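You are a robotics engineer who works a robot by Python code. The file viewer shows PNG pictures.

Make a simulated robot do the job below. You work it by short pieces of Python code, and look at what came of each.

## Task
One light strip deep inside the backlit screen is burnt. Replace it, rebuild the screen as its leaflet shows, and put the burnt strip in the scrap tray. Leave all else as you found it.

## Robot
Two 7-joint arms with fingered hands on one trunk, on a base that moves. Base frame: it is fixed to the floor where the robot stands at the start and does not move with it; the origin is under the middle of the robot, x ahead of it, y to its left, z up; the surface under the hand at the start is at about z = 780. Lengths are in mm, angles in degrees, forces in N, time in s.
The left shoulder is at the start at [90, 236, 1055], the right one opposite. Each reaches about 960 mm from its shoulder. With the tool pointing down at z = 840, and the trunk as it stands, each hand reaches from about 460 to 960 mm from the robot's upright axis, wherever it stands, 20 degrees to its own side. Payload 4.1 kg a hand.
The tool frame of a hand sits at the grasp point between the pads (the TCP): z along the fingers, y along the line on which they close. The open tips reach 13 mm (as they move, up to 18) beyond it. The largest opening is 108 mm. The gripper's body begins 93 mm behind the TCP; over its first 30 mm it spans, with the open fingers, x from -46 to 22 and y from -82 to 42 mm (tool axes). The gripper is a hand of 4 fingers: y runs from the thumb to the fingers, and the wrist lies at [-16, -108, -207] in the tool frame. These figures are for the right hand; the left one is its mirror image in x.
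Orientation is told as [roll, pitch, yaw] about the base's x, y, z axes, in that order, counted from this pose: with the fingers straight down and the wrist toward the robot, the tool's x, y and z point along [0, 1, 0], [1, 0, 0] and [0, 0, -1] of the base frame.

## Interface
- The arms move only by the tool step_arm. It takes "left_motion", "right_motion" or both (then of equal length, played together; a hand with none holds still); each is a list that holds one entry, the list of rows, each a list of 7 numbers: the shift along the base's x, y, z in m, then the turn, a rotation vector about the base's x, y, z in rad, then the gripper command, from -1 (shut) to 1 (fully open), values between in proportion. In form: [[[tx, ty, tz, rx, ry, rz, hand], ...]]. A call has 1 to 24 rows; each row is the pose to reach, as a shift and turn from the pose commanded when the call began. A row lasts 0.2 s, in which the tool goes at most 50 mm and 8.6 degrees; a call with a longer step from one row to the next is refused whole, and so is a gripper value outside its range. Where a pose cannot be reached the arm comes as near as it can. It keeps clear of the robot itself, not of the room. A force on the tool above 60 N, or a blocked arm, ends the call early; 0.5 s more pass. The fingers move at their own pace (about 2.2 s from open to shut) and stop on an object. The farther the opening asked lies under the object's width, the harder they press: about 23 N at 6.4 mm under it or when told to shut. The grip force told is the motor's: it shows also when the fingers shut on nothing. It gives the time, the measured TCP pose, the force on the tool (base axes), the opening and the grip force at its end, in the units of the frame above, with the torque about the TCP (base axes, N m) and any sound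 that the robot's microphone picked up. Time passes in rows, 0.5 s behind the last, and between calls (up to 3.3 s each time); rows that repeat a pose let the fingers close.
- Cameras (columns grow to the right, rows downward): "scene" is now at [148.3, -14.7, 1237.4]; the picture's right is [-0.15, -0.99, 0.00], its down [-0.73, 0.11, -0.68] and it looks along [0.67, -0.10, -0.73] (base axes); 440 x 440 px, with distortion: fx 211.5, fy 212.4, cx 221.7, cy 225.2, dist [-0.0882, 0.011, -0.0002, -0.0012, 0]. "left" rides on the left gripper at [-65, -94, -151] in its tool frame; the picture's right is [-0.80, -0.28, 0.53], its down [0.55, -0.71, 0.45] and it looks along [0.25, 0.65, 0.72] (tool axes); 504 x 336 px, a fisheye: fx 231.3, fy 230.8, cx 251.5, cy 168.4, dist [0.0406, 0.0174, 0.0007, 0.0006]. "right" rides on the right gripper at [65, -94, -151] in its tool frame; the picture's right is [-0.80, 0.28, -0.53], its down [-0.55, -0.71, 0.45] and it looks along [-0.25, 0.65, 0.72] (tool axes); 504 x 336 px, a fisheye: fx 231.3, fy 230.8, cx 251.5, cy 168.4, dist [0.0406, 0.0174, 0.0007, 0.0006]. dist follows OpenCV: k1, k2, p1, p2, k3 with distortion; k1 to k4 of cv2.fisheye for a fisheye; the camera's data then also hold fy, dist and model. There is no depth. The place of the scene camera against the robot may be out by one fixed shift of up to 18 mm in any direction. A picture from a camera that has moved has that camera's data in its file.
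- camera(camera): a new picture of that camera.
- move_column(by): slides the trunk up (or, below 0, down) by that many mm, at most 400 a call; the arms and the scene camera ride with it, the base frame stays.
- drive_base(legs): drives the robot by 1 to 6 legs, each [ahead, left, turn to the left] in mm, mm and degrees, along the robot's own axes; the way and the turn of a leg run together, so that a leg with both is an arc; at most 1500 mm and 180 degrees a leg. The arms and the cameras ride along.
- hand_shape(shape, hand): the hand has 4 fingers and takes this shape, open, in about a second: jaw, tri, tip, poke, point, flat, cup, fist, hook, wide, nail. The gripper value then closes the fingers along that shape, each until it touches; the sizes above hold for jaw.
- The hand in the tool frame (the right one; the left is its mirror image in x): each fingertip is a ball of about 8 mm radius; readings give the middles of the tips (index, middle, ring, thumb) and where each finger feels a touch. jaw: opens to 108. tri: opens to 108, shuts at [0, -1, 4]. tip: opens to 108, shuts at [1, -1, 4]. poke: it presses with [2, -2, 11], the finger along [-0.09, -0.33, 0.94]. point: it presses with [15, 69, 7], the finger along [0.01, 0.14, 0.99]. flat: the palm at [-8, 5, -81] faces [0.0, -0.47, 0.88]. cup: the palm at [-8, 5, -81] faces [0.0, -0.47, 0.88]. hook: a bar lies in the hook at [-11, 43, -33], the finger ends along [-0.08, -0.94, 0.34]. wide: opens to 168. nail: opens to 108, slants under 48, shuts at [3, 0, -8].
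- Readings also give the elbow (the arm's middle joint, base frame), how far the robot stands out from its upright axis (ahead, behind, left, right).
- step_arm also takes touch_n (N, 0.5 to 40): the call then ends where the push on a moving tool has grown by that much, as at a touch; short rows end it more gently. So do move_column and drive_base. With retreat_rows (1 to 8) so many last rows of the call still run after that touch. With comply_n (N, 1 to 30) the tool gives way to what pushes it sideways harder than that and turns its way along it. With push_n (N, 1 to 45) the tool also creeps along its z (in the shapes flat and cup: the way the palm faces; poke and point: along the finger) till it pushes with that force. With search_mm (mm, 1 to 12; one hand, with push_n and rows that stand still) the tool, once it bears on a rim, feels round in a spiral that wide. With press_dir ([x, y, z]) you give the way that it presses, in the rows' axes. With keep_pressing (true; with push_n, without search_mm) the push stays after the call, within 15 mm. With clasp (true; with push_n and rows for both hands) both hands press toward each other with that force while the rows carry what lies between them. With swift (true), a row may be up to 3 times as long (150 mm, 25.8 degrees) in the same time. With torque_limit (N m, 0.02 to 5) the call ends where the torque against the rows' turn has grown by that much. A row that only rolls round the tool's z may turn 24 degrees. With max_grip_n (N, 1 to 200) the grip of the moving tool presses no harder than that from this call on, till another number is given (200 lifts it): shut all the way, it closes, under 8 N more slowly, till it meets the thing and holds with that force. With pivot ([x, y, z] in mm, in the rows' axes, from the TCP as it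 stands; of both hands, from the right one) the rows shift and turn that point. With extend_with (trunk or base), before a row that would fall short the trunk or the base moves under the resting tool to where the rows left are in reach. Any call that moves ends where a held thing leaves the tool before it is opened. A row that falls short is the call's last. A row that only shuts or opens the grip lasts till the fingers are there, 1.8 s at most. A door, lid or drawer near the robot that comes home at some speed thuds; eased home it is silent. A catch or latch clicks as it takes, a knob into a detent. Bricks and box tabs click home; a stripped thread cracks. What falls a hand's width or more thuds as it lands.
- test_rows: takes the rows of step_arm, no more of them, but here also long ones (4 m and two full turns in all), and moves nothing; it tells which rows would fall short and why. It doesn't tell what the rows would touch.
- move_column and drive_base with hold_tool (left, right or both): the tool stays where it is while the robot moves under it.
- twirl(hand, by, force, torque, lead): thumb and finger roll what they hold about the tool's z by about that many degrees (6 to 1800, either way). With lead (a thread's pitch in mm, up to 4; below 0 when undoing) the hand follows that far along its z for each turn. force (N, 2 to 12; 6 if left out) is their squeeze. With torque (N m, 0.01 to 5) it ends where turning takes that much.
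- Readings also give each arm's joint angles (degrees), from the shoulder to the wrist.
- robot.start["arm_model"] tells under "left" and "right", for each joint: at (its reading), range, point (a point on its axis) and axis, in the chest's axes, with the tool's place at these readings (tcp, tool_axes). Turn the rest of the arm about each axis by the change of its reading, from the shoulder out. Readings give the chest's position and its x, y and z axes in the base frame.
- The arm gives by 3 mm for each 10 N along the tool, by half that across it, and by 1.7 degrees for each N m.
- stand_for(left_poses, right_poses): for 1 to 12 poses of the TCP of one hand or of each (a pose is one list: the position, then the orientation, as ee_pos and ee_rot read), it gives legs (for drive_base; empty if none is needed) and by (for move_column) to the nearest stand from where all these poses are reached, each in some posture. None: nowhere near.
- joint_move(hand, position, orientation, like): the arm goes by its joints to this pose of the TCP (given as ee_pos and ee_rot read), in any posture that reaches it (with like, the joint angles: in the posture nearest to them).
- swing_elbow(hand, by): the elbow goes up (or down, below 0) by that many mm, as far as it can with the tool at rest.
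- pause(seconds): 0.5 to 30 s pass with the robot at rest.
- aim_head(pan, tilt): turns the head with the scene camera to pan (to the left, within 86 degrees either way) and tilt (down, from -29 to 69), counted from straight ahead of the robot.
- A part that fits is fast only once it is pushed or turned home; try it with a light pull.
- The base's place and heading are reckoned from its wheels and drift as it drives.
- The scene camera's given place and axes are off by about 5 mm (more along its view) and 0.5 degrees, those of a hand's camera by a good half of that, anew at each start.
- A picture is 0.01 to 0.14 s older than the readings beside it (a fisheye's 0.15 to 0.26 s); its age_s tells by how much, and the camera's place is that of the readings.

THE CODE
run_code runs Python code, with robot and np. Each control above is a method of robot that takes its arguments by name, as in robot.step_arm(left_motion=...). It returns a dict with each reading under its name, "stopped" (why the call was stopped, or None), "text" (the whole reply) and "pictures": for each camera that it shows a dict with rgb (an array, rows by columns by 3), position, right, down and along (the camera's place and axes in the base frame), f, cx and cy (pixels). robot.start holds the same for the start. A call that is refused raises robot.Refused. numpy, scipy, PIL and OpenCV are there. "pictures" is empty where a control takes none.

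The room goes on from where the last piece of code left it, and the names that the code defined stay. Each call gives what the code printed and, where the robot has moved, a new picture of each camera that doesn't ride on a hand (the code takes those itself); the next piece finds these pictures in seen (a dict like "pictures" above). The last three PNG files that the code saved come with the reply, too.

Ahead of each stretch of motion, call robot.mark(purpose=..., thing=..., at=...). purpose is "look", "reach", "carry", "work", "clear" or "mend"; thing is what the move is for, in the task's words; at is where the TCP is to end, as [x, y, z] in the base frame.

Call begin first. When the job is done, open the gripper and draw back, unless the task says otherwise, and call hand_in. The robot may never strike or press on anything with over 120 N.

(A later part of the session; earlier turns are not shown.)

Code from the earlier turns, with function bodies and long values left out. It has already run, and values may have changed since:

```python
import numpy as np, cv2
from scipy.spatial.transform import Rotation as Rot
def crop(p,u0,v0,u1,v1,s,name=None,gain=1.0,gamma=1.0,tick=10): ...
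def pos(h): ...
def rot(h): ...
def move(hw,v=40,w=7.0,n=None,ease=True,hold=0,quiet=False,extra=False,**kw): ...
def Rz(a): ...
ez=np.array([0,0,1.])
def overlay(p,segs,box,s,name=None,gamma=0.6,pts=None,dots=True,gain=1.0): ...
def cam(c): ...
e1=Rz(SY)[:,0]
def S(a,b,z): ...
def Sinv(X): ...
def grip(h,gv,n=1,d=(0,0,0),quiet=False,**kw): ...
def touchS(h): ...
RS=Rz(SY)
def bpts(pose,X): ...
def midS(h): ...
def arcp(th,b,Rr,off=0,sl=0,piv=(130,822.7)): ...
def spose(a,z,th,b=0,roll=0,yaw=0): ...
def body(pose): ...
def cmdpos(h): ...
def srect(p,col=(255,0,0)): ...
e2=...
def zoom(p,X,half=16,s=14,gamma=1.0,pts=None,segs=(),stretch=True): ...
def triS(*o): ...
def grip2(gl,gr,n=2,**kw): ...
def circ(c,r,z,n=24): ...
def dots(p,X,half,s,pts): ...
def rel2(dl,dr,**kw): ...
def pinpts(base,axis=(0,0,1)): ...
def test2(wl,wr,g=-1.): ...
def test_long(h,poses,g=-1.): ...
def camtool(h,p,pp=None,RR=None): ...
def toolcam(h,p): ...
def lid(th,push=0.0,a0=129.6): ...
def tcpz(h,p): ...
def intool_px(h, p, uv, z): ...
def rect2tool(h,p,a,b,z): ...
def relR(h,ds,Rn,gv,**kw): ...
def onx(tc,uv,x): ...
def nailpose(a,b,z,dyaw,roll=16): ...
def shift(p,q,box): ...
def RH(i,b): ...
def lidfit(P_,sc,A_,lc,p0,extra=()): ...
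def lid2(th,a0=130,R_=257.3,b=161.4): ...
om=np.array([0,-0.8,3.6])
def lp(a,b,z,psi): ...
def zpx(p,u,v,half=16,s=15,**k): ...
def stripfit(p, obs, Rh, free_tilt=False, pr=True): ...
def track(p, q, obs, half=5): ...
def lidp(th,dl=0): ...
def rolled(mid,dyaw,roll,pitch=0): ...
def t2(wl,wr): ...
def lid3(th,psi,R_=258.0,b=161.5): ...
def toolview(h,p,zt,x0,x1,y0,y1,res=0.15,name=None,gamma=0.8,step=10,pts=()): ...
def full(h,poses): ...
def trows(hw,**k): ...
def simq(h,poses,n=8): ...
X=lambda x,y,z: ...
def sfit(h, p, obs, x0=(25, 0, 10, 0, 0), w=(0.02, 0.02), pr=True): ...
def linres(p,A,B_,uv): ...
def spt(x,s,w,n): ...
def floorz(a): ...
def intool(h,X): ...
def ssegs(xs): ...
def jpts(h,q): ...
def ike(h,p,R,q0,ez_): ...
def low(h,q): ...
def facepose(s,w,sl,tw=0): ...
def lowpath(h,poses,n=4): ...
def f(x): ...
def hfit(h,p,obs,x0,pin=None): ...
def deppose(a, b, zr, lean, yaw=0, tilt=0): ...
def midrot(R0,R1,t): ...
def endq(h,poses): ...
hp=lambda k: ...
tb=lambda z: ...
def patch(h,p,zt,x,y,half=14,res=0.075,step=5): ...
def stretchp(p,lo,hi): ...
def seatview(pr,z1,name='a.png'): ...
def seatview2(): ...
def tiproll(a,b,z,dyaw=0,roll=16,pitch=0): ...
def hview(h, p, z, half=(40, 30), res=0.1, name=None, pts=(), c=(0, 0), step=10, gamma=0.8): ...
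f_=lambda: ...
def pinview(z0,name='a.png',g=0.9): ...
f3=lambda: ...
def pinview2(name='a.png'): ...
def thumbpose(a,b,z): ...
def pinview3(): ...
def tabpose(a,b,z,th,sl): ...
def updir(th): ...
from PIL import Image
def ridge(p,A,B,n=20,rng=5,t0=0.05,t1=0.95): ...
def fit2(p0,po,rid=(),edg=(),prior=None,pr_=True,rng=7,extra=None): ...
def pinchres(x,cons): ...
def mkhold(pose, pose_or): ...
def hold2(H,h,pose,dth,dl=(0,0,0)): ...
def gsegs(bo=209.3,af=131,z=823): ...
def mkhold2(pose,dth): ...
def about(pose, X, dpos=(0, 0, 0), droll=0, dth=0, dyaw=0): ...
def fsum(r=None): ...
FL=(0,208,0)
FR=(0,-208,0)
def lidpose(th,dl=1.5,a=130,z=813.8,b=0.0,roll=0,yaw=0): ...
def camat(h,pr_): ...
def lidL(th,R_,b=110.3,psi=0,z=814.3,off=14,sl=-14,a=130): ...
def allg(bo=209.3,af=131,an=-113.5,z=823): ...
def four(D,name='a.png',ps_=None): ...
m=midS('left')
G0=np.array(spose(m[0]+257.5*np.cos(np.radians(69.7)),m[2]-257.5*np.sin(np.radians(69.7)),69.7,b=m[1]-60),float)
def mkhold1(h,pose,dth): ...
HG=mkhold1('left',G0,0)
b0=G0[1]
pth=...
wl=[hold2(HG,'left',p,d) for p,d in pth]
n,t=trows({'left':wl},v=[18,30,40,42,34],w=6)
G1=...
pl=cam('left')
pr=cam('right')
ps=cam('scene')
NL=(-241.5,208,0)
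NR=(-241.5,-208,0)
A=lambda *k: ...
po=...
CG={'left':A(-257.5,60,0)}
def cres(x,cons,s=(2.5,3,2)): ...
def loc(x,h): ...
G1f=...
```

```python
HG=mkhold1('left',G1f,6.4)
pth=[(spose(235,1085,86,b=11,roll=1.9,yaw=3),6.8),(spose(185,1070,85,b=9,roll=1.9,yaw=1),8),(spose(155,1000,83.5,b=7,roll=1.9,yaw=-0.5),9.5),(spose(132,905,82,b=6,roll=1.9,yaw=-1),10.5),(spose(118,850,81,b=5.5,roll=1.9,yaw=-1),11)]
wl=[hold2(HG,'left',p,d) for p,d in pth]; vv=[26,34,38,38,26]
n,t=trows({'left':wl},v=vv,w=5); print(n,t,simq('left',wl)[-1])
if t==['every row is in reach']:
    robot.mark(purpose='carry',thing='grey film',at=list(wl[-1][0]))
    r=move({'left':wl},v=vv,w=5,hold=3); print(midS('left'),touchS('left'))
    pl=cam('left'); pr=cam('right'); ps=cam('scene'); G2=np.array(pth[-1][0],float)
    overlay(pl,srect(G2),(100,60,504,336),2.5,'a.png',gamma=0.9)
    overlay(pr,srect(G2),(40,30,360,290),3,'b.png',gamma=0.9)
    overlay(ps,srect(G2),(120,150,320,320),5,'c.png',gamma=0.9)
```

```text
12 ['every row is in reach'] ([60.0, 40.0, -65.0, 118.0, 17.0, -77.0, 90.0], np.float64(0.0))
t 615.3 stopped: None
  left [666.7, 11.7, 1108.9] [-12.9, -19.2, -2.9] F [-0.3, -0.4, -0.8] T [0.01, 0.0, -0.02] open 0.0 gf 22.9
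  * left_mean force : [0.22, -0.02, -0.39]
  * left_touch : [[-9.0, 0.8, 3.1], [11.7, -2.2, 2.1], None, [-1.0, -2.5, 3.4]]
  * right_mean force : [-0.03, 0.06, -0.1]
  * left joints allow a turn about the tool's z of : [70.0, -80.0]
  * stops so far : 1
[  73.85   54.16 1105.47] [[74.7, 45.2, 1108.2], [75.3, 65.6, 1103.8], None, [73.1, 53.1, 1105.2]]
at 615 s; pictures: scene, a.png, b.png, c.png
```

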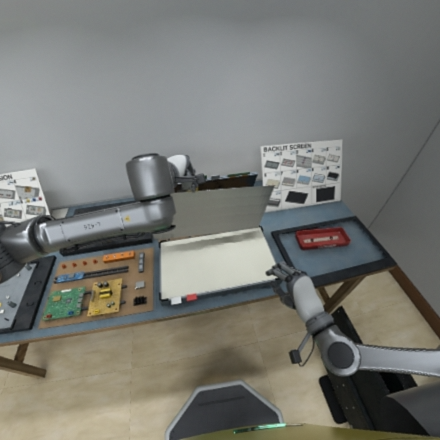

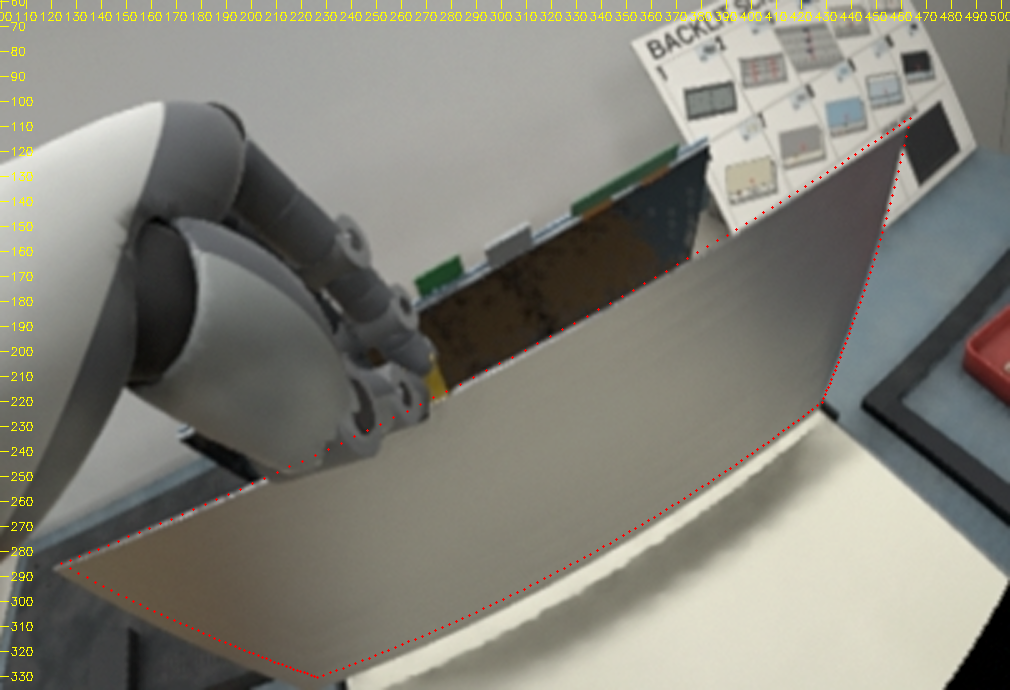

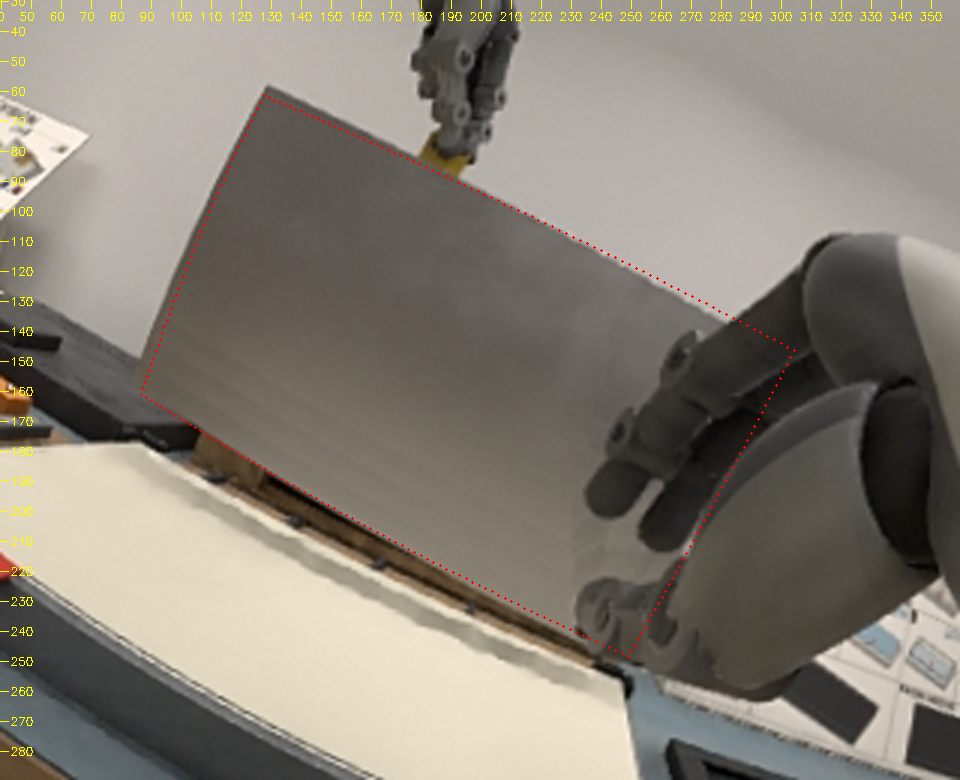

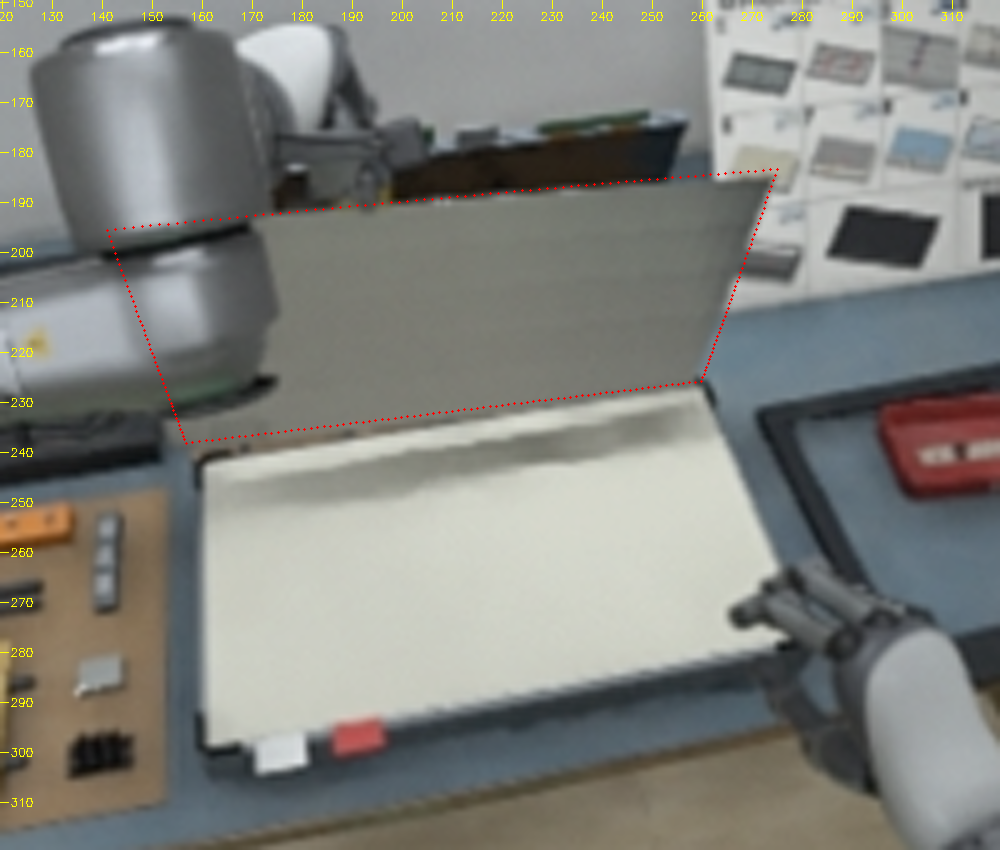

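```python
pl=cam('left'); pr=cam('right'); ps=cam('scene')
po=[(pl,NL,A(120,286.6)),(pr,NL,A(128.7,57.8)),(pr,FL,A(83.7,159))]
G2f=fit2(G2,po,edg=[(pl,NL,FL,dict(t0=0.5,t1=0.85)),(pl,NR,FR,dict(t0=0.45)),(pl,(0,170,0),(0,-170,0),{}),(pr,NL,FL,dict(t1=0.8)),(pr,NL,(-241.5,-130,0),{}),(pr,(0,170,0),(0,-150,0),{}),(ps,NR,FR,{})],extra=lambda x:cres(x,CG),prior=[10,10,10,3,5,3]); print(loc(G2f,'left'),Sinv(bpts(G2f,[FL,FR])).round(1))
def four2(D,zs=(828,828),name='a.png'):
    ims=[zoom(p,S(120,b,z),20,12,segs=gsegs()+srect(D),gamma=0.8) for p in (pl,pr) for b,z in zip((205,-205),zs)]
    Image.fromarray(np.vstack([np.hstack(ims[:2]),np.hstack(ims[2:])])).save(name)
four2(G2f,(840,830))
```

```text
pose [112.   11.4 849.9   3.6  81.9   0.4] pts [[0.2, 0.4], [-0.3, 0.0], [-0.5, -1.6]] edges [(8, -0.3), (10, 0.2), (10, 0.2), (10, 0.1), (9, -0.0), (10, 0.0), (8, -0.4)]
[-255.3   58.8   -2.1] [[ 110.4  219.   862.8]
 [ 113.7 -196.2  836.9]]
at 615 s; pictures: a.png
```

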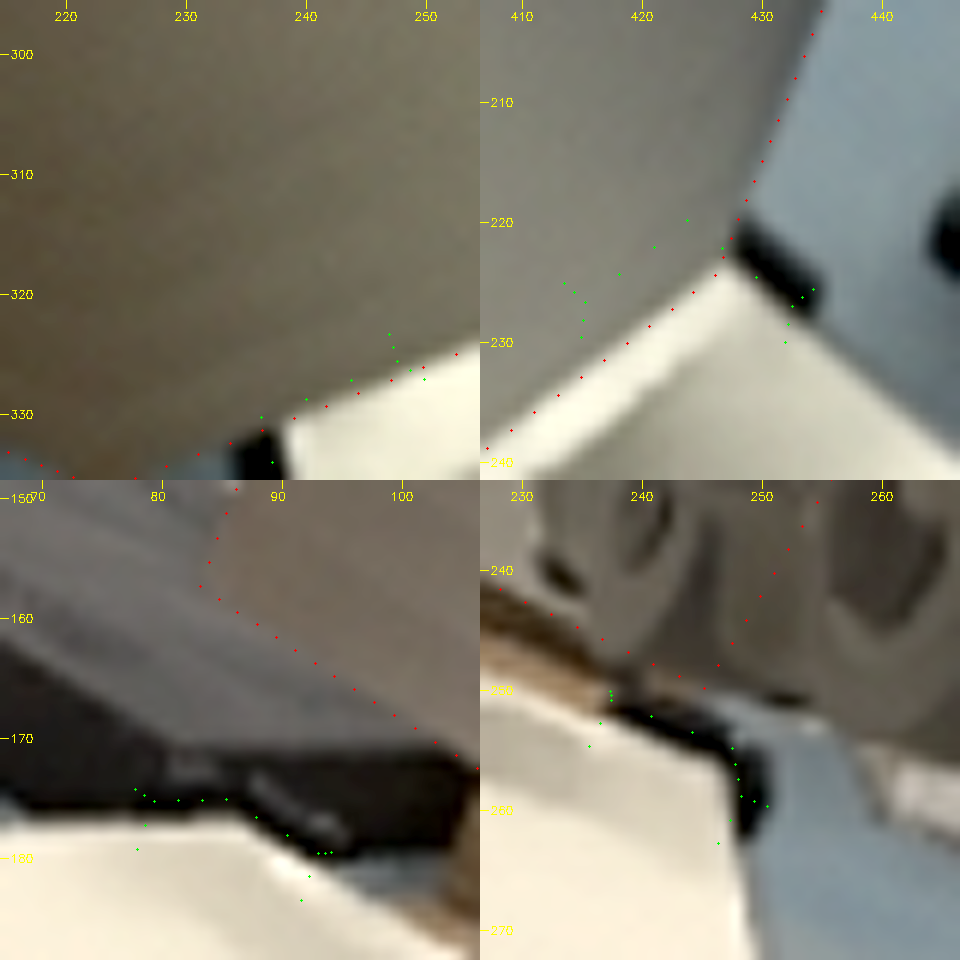

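```python
HG=mkhold1('left',G2f,11.9); print(HG['left'][0].round(1))
def hold3(H,h,pose,dth,droll=0,dyaw=0):
    po_=np.array(pose,float); po_[4]-=dth; po_[3]+=droll; po_[5]+=dyaw
    R=body(po_)[0]@H[h][1]; return bpts(pose,H[h][0])-R@om,R
def at_corner(X,P,roll,th,yaw=0):
    q=np.array([0,0,0,roll,th,yaw],float); q[:3]+=np.array(P,float)-Sinv(bpts(q,X)); return q
pth=[(at_corner(FR,(119,-201,826),3.2,81.9,0.2),0),(at_corner(FR,(120,-204,819.8),2.6,81.9,0),0),(at_corner(FR,(120,-209.3,819.5),2.0,81.9,0),-1.2)]
wl=[hold3(HG,'left',p,11.9,e) for p,e in pth]; vv=[7,5,3]
n,t=trows({'left':wl},v=vv,w=1.2); print(n,t)
robot.mark(purpose='carry',thing='grey film',at=list(wl[-1][0]))
r=move({'left':wl},v=vv,w=1.2,hold=2); print(midS('left'),fsum())
pl=cam('left'); pr=cam('right'); G3=pth[-1][0]
EDG=lambda:[(pl,NL,FL,dict(t0=0.5,t1=0.85)),(pl,NR,FR,dict(t0=0.45,t1=0.9)),(pl,(0,170,0),(0,-170,0),{}),(pr,NL,FL,dict(t1=0.8)),(pr,NL,(-241.5,-130,0),{}),(pr,(0,170,0),(0,-150,0),{})]
G3f=fit2(G3,[],edg=EDG(),extra=lambda x:cres(x,{'left':A(-256,59,-2)}),prior=[10,10,10,3,5,3]); print(loc(G3f,'left'),Sinv(bpts(G3f,[FL,FR])).round(1))
four2(G3f,(826,820))
```

```text
[-255.    58.5   -1. ]
7 ['every row is in reach']
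t 617.6 stopped: None
  left [675.3, 7.9, 1084.7] [-15.9, -19.7, -2.2] F [-0.6, 0.7, 1.4] T [0.06, 0.02, -0.02] open 0.0 gf 22.9
  * left_mean force : [-0.19, 1.83, 0.96]
  * left_touch : [[-9.1, 0.0, 2.9], [8.8, -1.6, 3.3], None, [-1.3, -1.3, 2.6]]
  * right_mean force : [-0.28, -0.06, 0.2]
  * left joints allow a turn about the tool's z of : [310.0, -90.0]
  * stops so far : 1
[  82.26   49.1  1081.6 ] {'L': [-0.1, 1.8, 1.0], 'R': [-0.3, -0.0, 0.2], 'sum': [-0.4, 1.8, 1.2]}
pose [113.2  -2.2 825.6   2.1  83.3  -1.1] pts [] edges [(6, -0.1), (9, 0.1), (9, 0.2), (9, 0.2), (9, -0.3)]
[-255.9   60.3   -2.1] [[ 117.   205.6  833.3]
 [ 109.4 -210.   817.8]]
at 618 s; pictures: scene, a.png
```

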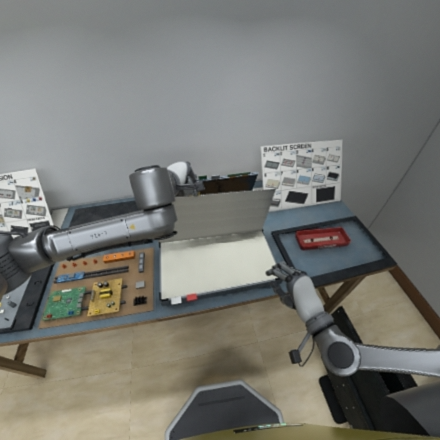

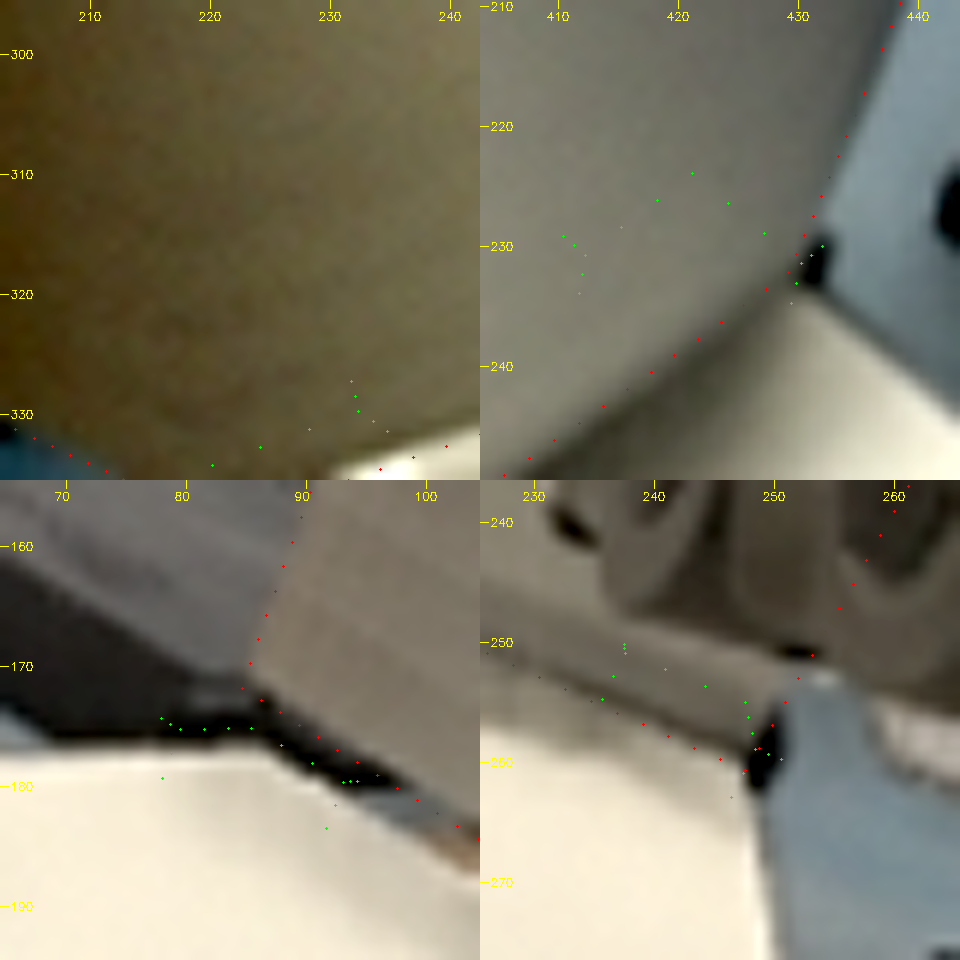

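```python
def turn_mid(h,dS,droll=0,dth=0,dyaw=0,base=None):
    p0,R0_=(cmdpos(h),rot(h)) if base is None else base
    M=Rot.from_rotvec(np.radians(dyaw)*ez).as_matrix()@Rot.from_rotvec(np.radians(droll)*e1).as_matrix()@Rot.from_rotvec(np.radians(dth)*e2).as_matrix()
    R1=M@R0_; return p0+R0_@om+RS@np.array(dS,float)-R1@om,R1
b_=(pos('left'),rot('left'))
wl=[turn_mid('left',(1,3,-1.3),-0.7,-2,0,b_),turn_mid('left',(2,6,-4.6),-1.4,-4,0,b_),turn_mid('left',(2.5,9,-8.4),-2.1,-5.5,0,b_)]
print(trows({'left':wl},v=3.5,w=2.2))
robot.mark(purpose='carry',thing='grey film',at=list(wl[-1][0]))
r=move({'left':wl},v=3.5,w=2.2,hold=2); print(midS('left'),fsum())
pl=cam('left'); pr=cam('right'); G4=at_corner(FR,(119,-209.3,818),0,82,0)
G4f=fit2(G4,[],edg=EDG(),extra=lambda x:cres(x,{'left':A(-256,59.5,-2)}),prior=[10,10,10,3,5,3]); print(loc(G4f,'left'),Sinv(bpts(G4f,[FL,FR])).round(1))
four2(G4f,(820,820))
```

```text
(5, ['every row is in reach'])
t 619.5 stopped: None
  left [676.6, 16.3, 1077.0] [-17.9, -25.5, -1.4] F [-1.2, -0.4, -0.1] T [0.0, 0.0, 0.0] open 0.0 gf 22.8
  * left_mean force : [-0.03, 0.22, -0.24]
  * left_touch : [[-10.7, 0.5, 3.5], [6.6, -2.4, 3.2], None, [-1.1, -1.8, 2.9]]
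  * right_mean force : [0.2, 0.02, 0.23]
  * left joints allow a turn about the tool's z of : [300.0, -60.0]
  * stops so far : 1
[  84.25   56.62 1074.02] {'L': [-0.0, 0.2, -0.2], 'R': [0.2, 0.0, 0.2], 'sum': [0.2, 0.2, -0.0]}
pose [128.   -7.1 820.6   0.6  80.   -1.8] pts [] edges [(8, -0.0), (4, 0.1), (6, 0.1), (10, -0.0), (9, -0.0)]
[-256.9   64.8   -1.2] [[ 134.6  200.8  822.6]
 [ 121.4 -215.   818.5]]
at 619 s; pictures: scene, a.png
```

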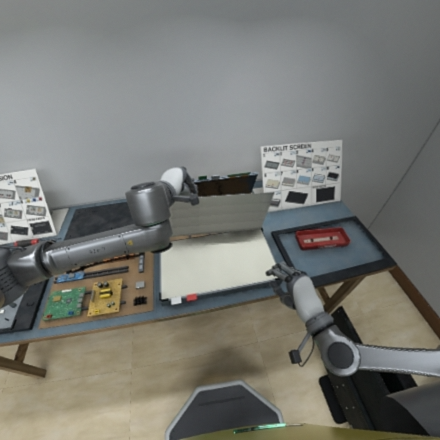

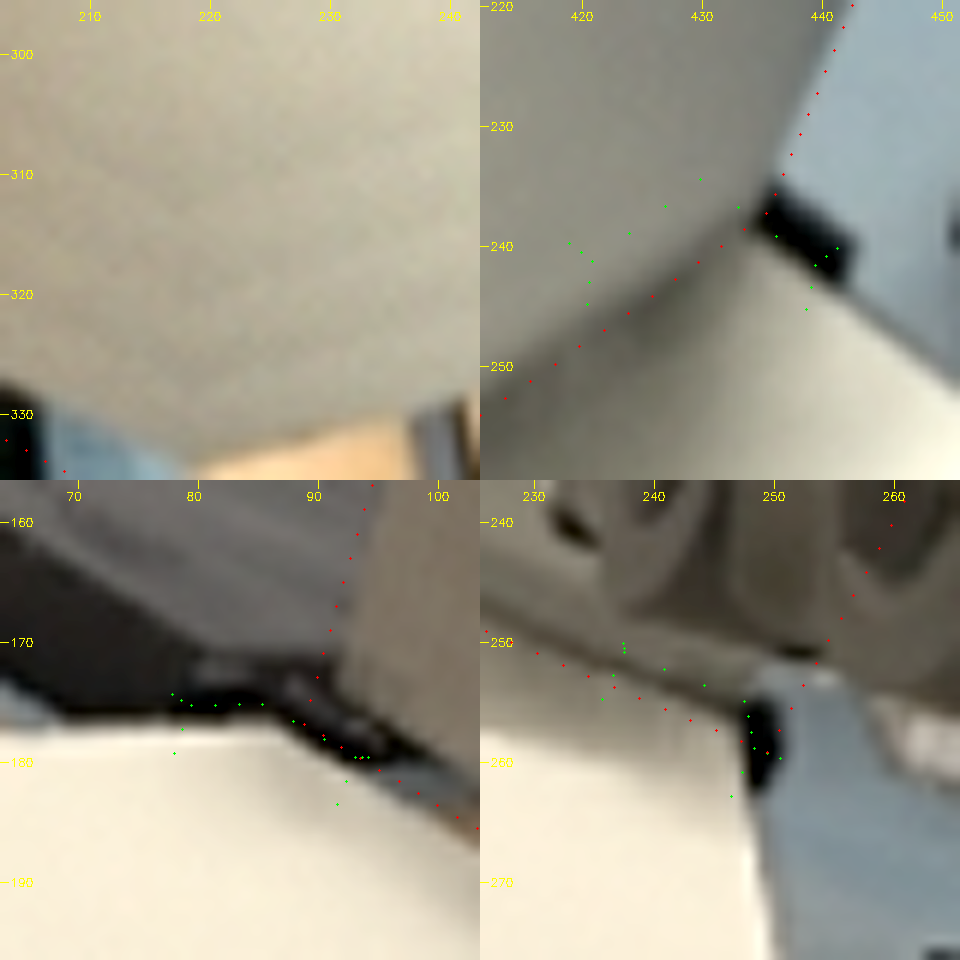

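```python
pl=cam('left'); pr=cam('right'); ps=cam('scene')
print(triS((pl,(218.5,334.6)),(pr,(91.3,173.3))),triS((pl,(433.5,237.5)),(pr,(247.5,256))))
po=[(pl,FL,A(218.5,334.6)),(pr,FL,A(91.3,173.3)),(pl,FR,A(433.5,237.5)),(pr,FR,A(247.5,256))]
G4f=fit2(at_corner(FR,(129,-209,818),0,77,-3),po,edg=EDG(),extra=lambda x:cres(x,{'left':A(-256,59.5,-2)}),prior=[10,10,10,3,5,3]); print(loc(G4f,'left'),Sinv(bpts(G4f,[FL,FR])).round(1))
four2(G4f,(820,820))
overlay(ps,srect(G4f)+gsegs(),(140,185,290,260),7,'b.png',gamma=0.9)
overlay(pr,srect(G4f),(60,50,320,280),4,'c.png',gamma=0.9)
```

```text
(array([148.6, 205.1, 829.2]), [1.0, 1.0]) (array([ 120.7, -207.9,  824. ]), [0.0, 0.0])
pose [135.9  -2.  822.6   1.1  77.7  -3.9] pts [[-0.1, 0.5], [0.2, 1.1], [-0.3, 1.1], [-0.4, 2.1]] edges [(10, -0.0), (10, 0.1), (8, -0.0), (10, -0.1), (10, -0.3), (9, -0.4)]
[-256.4   59.6   -0.9] [[ 149.9  205.5  826.5]
 [ 121.9 -209.4  818.7]]
at 619 s; pictures: a.png, b.png, c.png
```

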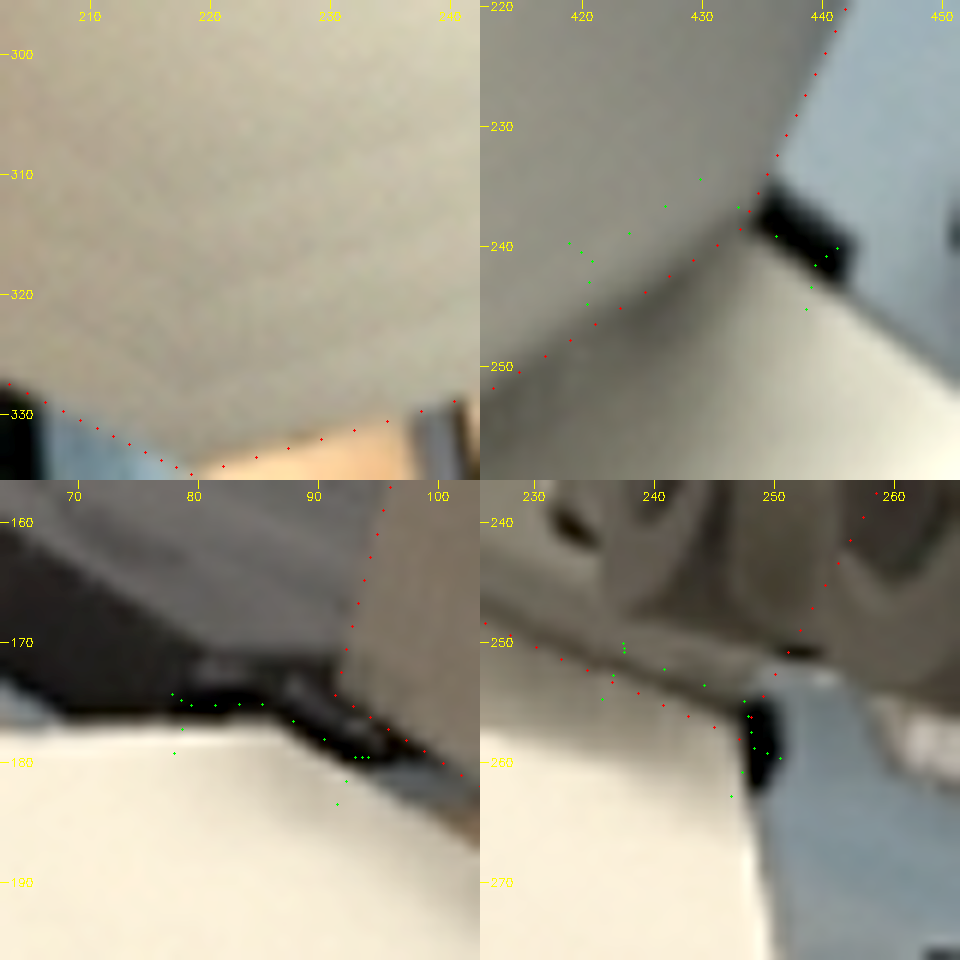

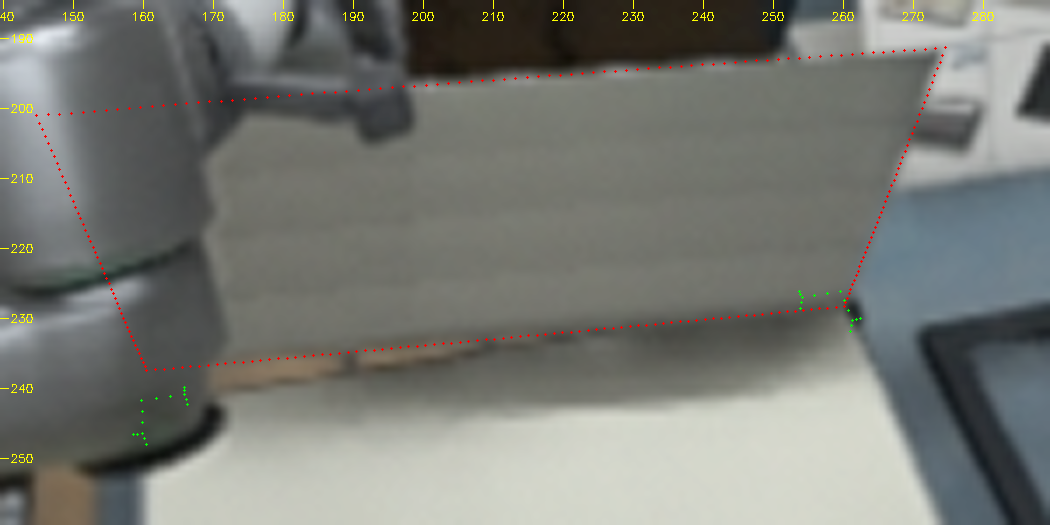

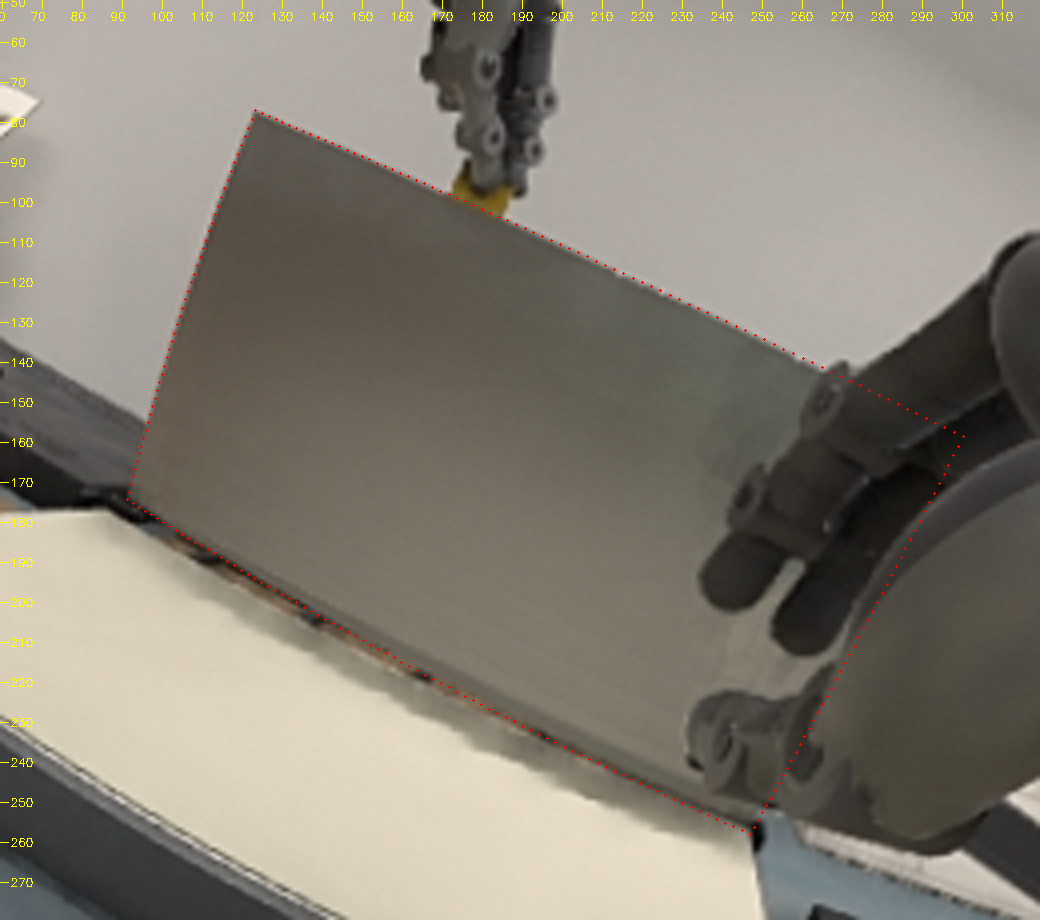

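```python
HG=mkhold1('left',G4f,13.2); print(HG['left'][0].round(1))
pth=[about(G4f,FR,(0,0,0.5),dyaw=2.1),about(G4f,FR,(0,0,0.3),dyaw=4.1)]
print(Sinv(bpts(pth[-1],[FL,FR])).round(1))
wl=[hold3(HG,'left',p,13.2) for p in pth]
robot.mark(purpose='mend',thing='grey film',at=list(wl[-1][0]))
r=move({'left':wl},v=6,w=1.5,hold=2); print(midS('left'),fsum())
pl=cam('left'); pr=cam('right'); G5=pth[-1]
G5f=fit2(G5,[],edg=EDG(),extra=lambda x:cres(x,{'left':A(-256,59.5,-1.5)}),prior=[10,10,10,3,5,3]); print(loc(G5f,'left'),Sinv(bpts(G5f,[FL,FR])).round(1))
four2(G5f,(820,820)); overlay(pr,srect(G5f),(60,50,320,280),4,'c.png',gamma=0.9)
```

```text
[-255.7   60.6    0.1]
[[ 120.2  206.5  826.8]
 [ 121.9 -209.4  819. ]]
t 621.4 stopped: None
  left [658.5, 12.7, 1076.5] [-17.6, -25.1, 2.3] F [-0.3, -0.1, -0.9] T [0.03, 0.0, 0.03] open 0.0 gf 22.8
  * left_mean force : [-0.16, 0.38, -0.61]
  * left_touch : [[-11.1, 0.5, 3.0], [8.4, -1.8, 2.3], None, [-0.5, -1.3, 4.0]]
  * right_mean force : [0.13, -0.15, 0.02]
  * left joints allow a turn about the tool's z of : [280.0, -50.0]
  * stops so far : 1
[  66.53   55.1  1073.26] {'L': [-0.1, 0.4, -0.6], 'R': [0.1, -0.2, 0.0], 'sum': [-0.0, 0.2, -0.6]}
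pose [119.   -1.1 822.9   0.8  78.7   1.3] pts [] edges [(7, -0.2), (10, 0.0), (10, 0.1), (10, 0.0), (9, -0.0), (10, 0.1)]
[-254.8   60.9   -1.3] [[ 114.2  206.8  825.7]
 [ 123.8 -209.1  820. ]]
at 621 s; pictures: scene, a.png, c.png
```

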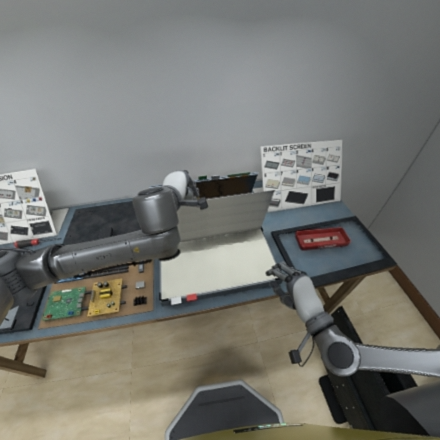

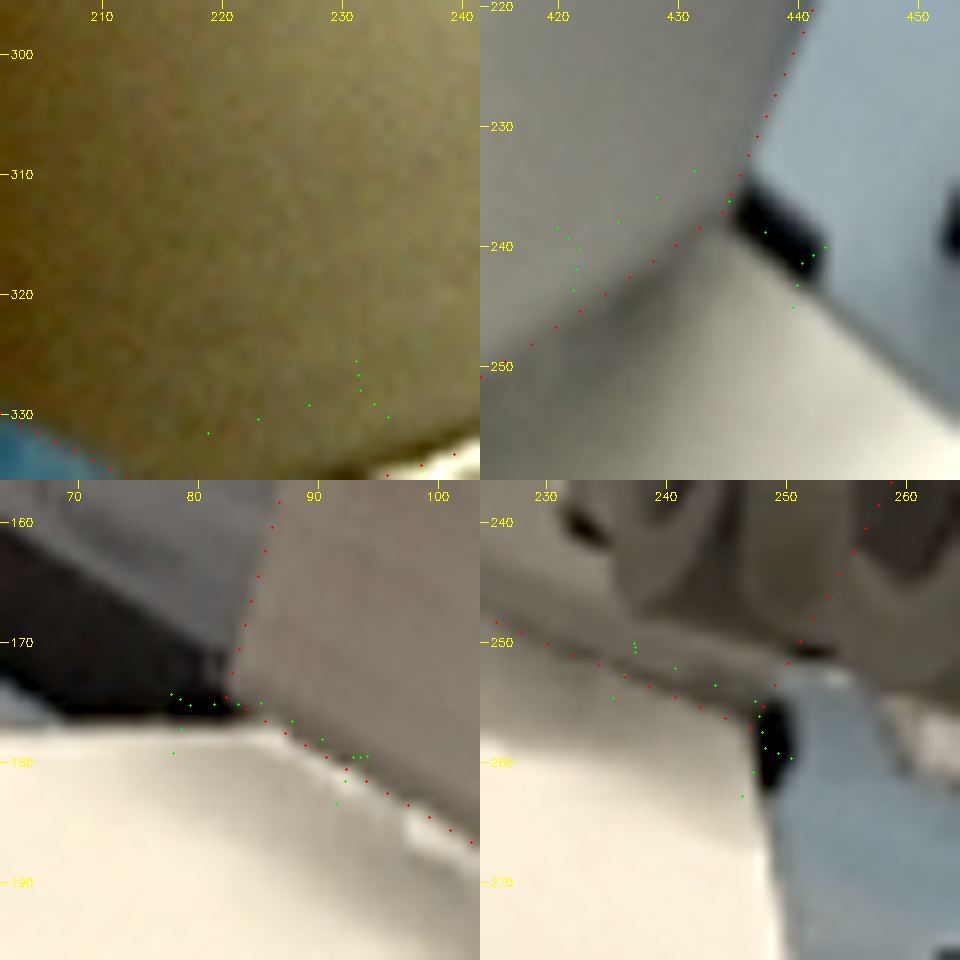

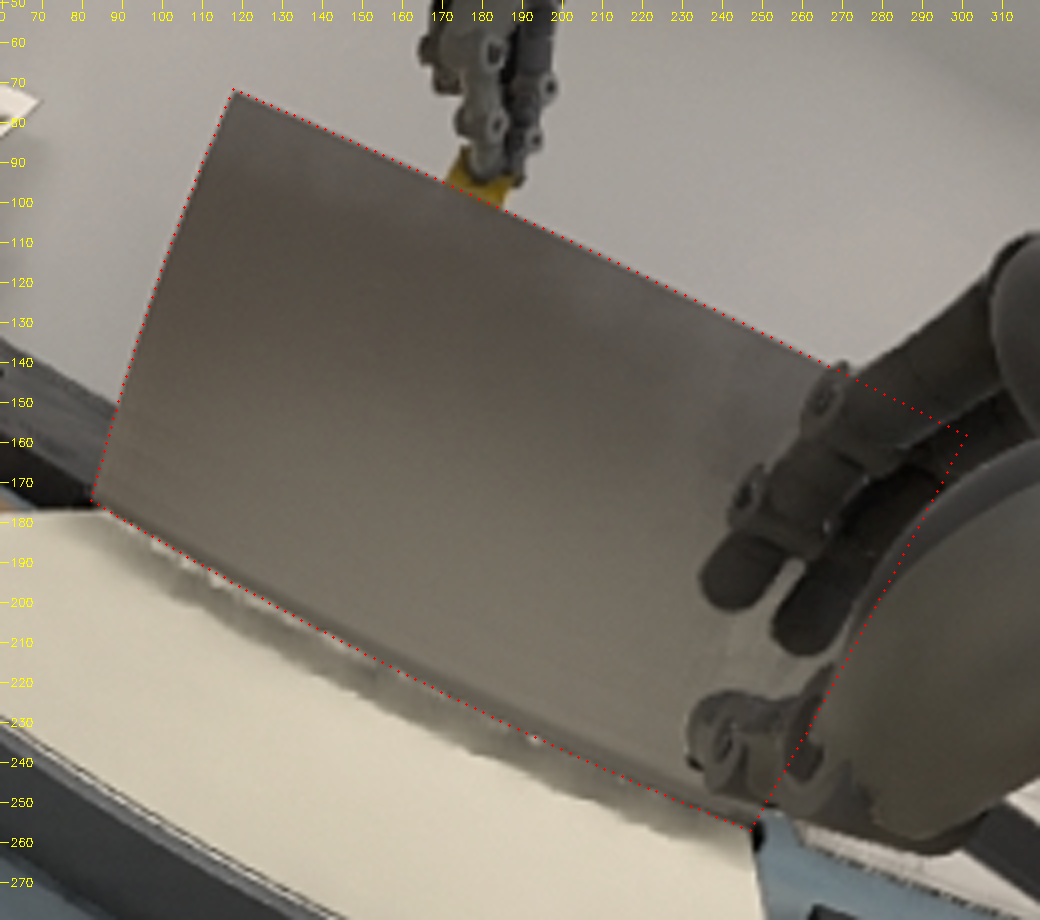

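```python
HG=mkhold1('left',G5f,14.0)
pth=[about(G5f,FR,(0,0,-1.5),droll=-0.45,dyaw=-0.4),about(G5f,FR,(0,0,-2.8),droll=-0.85,dyaw=-0.8)]
print(Sinv(bpts(pth[-1],[FL,FR])).round(1))
wl=[hold3(HG,'left',p,14.0) for p in pth]
robot.mark(purpose='carry',thing='grey film',at=list(wl[-1][0]))
r=move({'left':wl},v=3,w=1.0,hold=2); print(midS('left'),fsum())
pl=cam('left'); pr=cam('right'); G6=pth[-1]
G6f=fit2(G6,[],edg=EDG(),extra=lambda x:cres(x,{'left':A(-256,60,-1.5)}),prior=[10,10,10,3,5,3]); print(loc(G6f,'left'),Sinv(bpts(G6f,[FL,FR])).round(1))
four2(G6f,(820,820))
```

```text
[[ 120.   206.9  816.8]
 [ 123.8 -209.1  817.2]]
t 623.1 stopped: None
  left [661.5, 18.0, 1070.8] [-18.4, -25.3, 2.2] F [0.6, -0.4, 0.6] T [0.0, 0.0, 0.0] open 0.0 gf 22.5
  * left_mean force : [-0.1, -0.08, 0.75]
  * left_touch : [[-9.5, -0.4, 3.1], [8.3, -1.9, 3.4], None, [-0.7, -1.9, 2.7]]
  * right_mean force : [0.12, -0.03, 0.07]
  * left joints allow a turn about the tool's z of : [300.0, -60.0]
  * stops so far : 1
[  69.91   59.98 1067.59] {'L': [-0.1, -0.1, 0.8], 'R': [0.1, -0.0, 0.1], 'sum': [0.0, -0.1, 0.8]}
pose [126.3   1.  819.2   0.1  77.3   0.8] pts [] edges [(7, -0.7), (10, 0.2), (10, 0.2), (10, 0.3), (9, -0.4), (10, 1.5)]
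[-254.5   60.1    0.6] [[ 123.2  209.   819.4]
 [ 129.4 -206.9  819. ]]
at 623 s; pictures: scene, a.png
```

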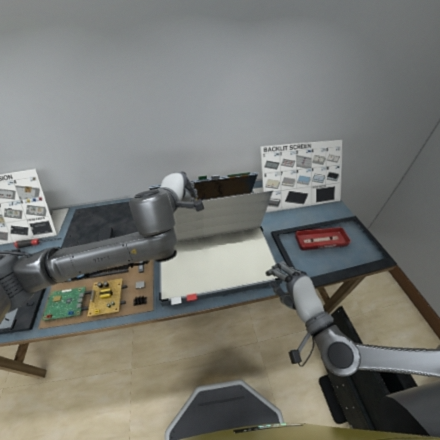

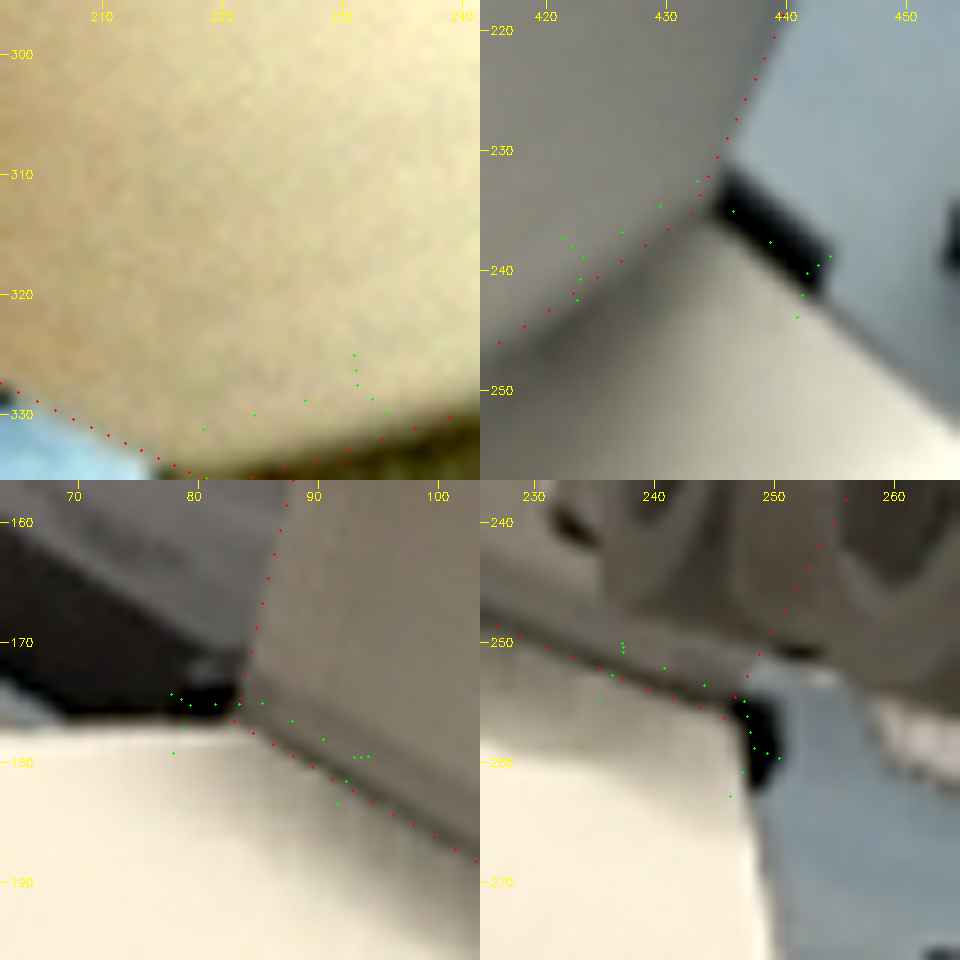

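```python
m_om=Sinv(pos('left')+rot('left')@om); print(m_om)
def lidX(th,R_,b,dth,sl,z=817.0,a=130,psi=0):
    p,R=arcp(th,b,R_,-dth,sl,piv=(a,z)); c0=p+R@om; R2=Rz(psi)@R; return c0-R2@om,R2
w0=lidX(76.6,257.4,m_om[1],11.8,-18); print((w0[0]-pos('left')).round(1),np.degrees(Rot.from_matrix(w0[1]@rot('left').T).as_rotvec()).round(1))
bb=60.7
seq=[(71,257.0,8.5),(63,256.7,4),(55,256.3,0),(47,256.3,0),(39,256.3,0),(31,256.3,0),(23,256.3,0),(15,256.3,-3.5),(9,256.3,-7.7),(5.5,256.3,-10),(3.3,256.3,-11.7)]
wl=[lidX(t,R_,bb,d,-17.3) for t,R_,d in seq]; vv=[18,26,30,30,30,30,30,26,20,14,9]
n,t=trows({'left':wl},v=vv,w=7,hold=3); print(n,t,simq('left',wl)[-1])
if n<=24 and t==['every row is in reach']:
    robot.mark(purpose='carry',thing='grey film',at=list(wl[-1][0]))
    r=move({'left':wl},v=vv,w=7,hold=3); print(midS('left'),touchS('left'),fsum())
    pl=cam('left'); pr=cam('right'); ps=cam('scene'); G7=lidpose(3.3,0,z=817)
    four(G7); overlay(pr,allg(),(0,150,330,336),3,'b.png',gamma=0.8); overlay(ps,srect(G7)+allg(),(140,200,300,320),6,'c.png',gamma=0.9)
```

```text
[  70.57   60.15 1067.37]
[-0.2 -0.1  0. ] [0.4 0.1 1.4]
18 ['every row is in reach'] ([16.0, 22.0, -81.0, 74.0, -102.0, -82.0, 138.0], np.float64(0.0))
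t 627.2 stopped: None
  left [461.9, 6.3, 833.3] [-18.0, -75.2, 4.0] F [-1.8, -0.5, 0.3] T [0.09, -0.09, -0.02] open 0.0 gf 22.8
  * left_mean force : [-1.73, -0.74, 0.18]
  * left_touch : [[-9.2, -2.8, 4.4], [6.7, -1.4, 6.6], None, [-1.5, -4.0, 0.6]]
  * right_mean force : [-0.02, -0.23, -0.08]
  * left joints allow a turn about the tool's z of : [260.0, -50.0]
  * stops so far : 1
[-129.16   60.02  829.8 ] [[-129.4, 51.4, 830.3], [-122.4, 65.9, 829.8], None, [-131.0, 59.9, 829.4]] {'L': [-1.8, -0.6, 0.2], 'R': [-0.0, -0.2, -0.1], 'sum': [-1.8, -0.9, 0.1]}
at 627 s; pictures: scene, a.png, b.png, c.png
```

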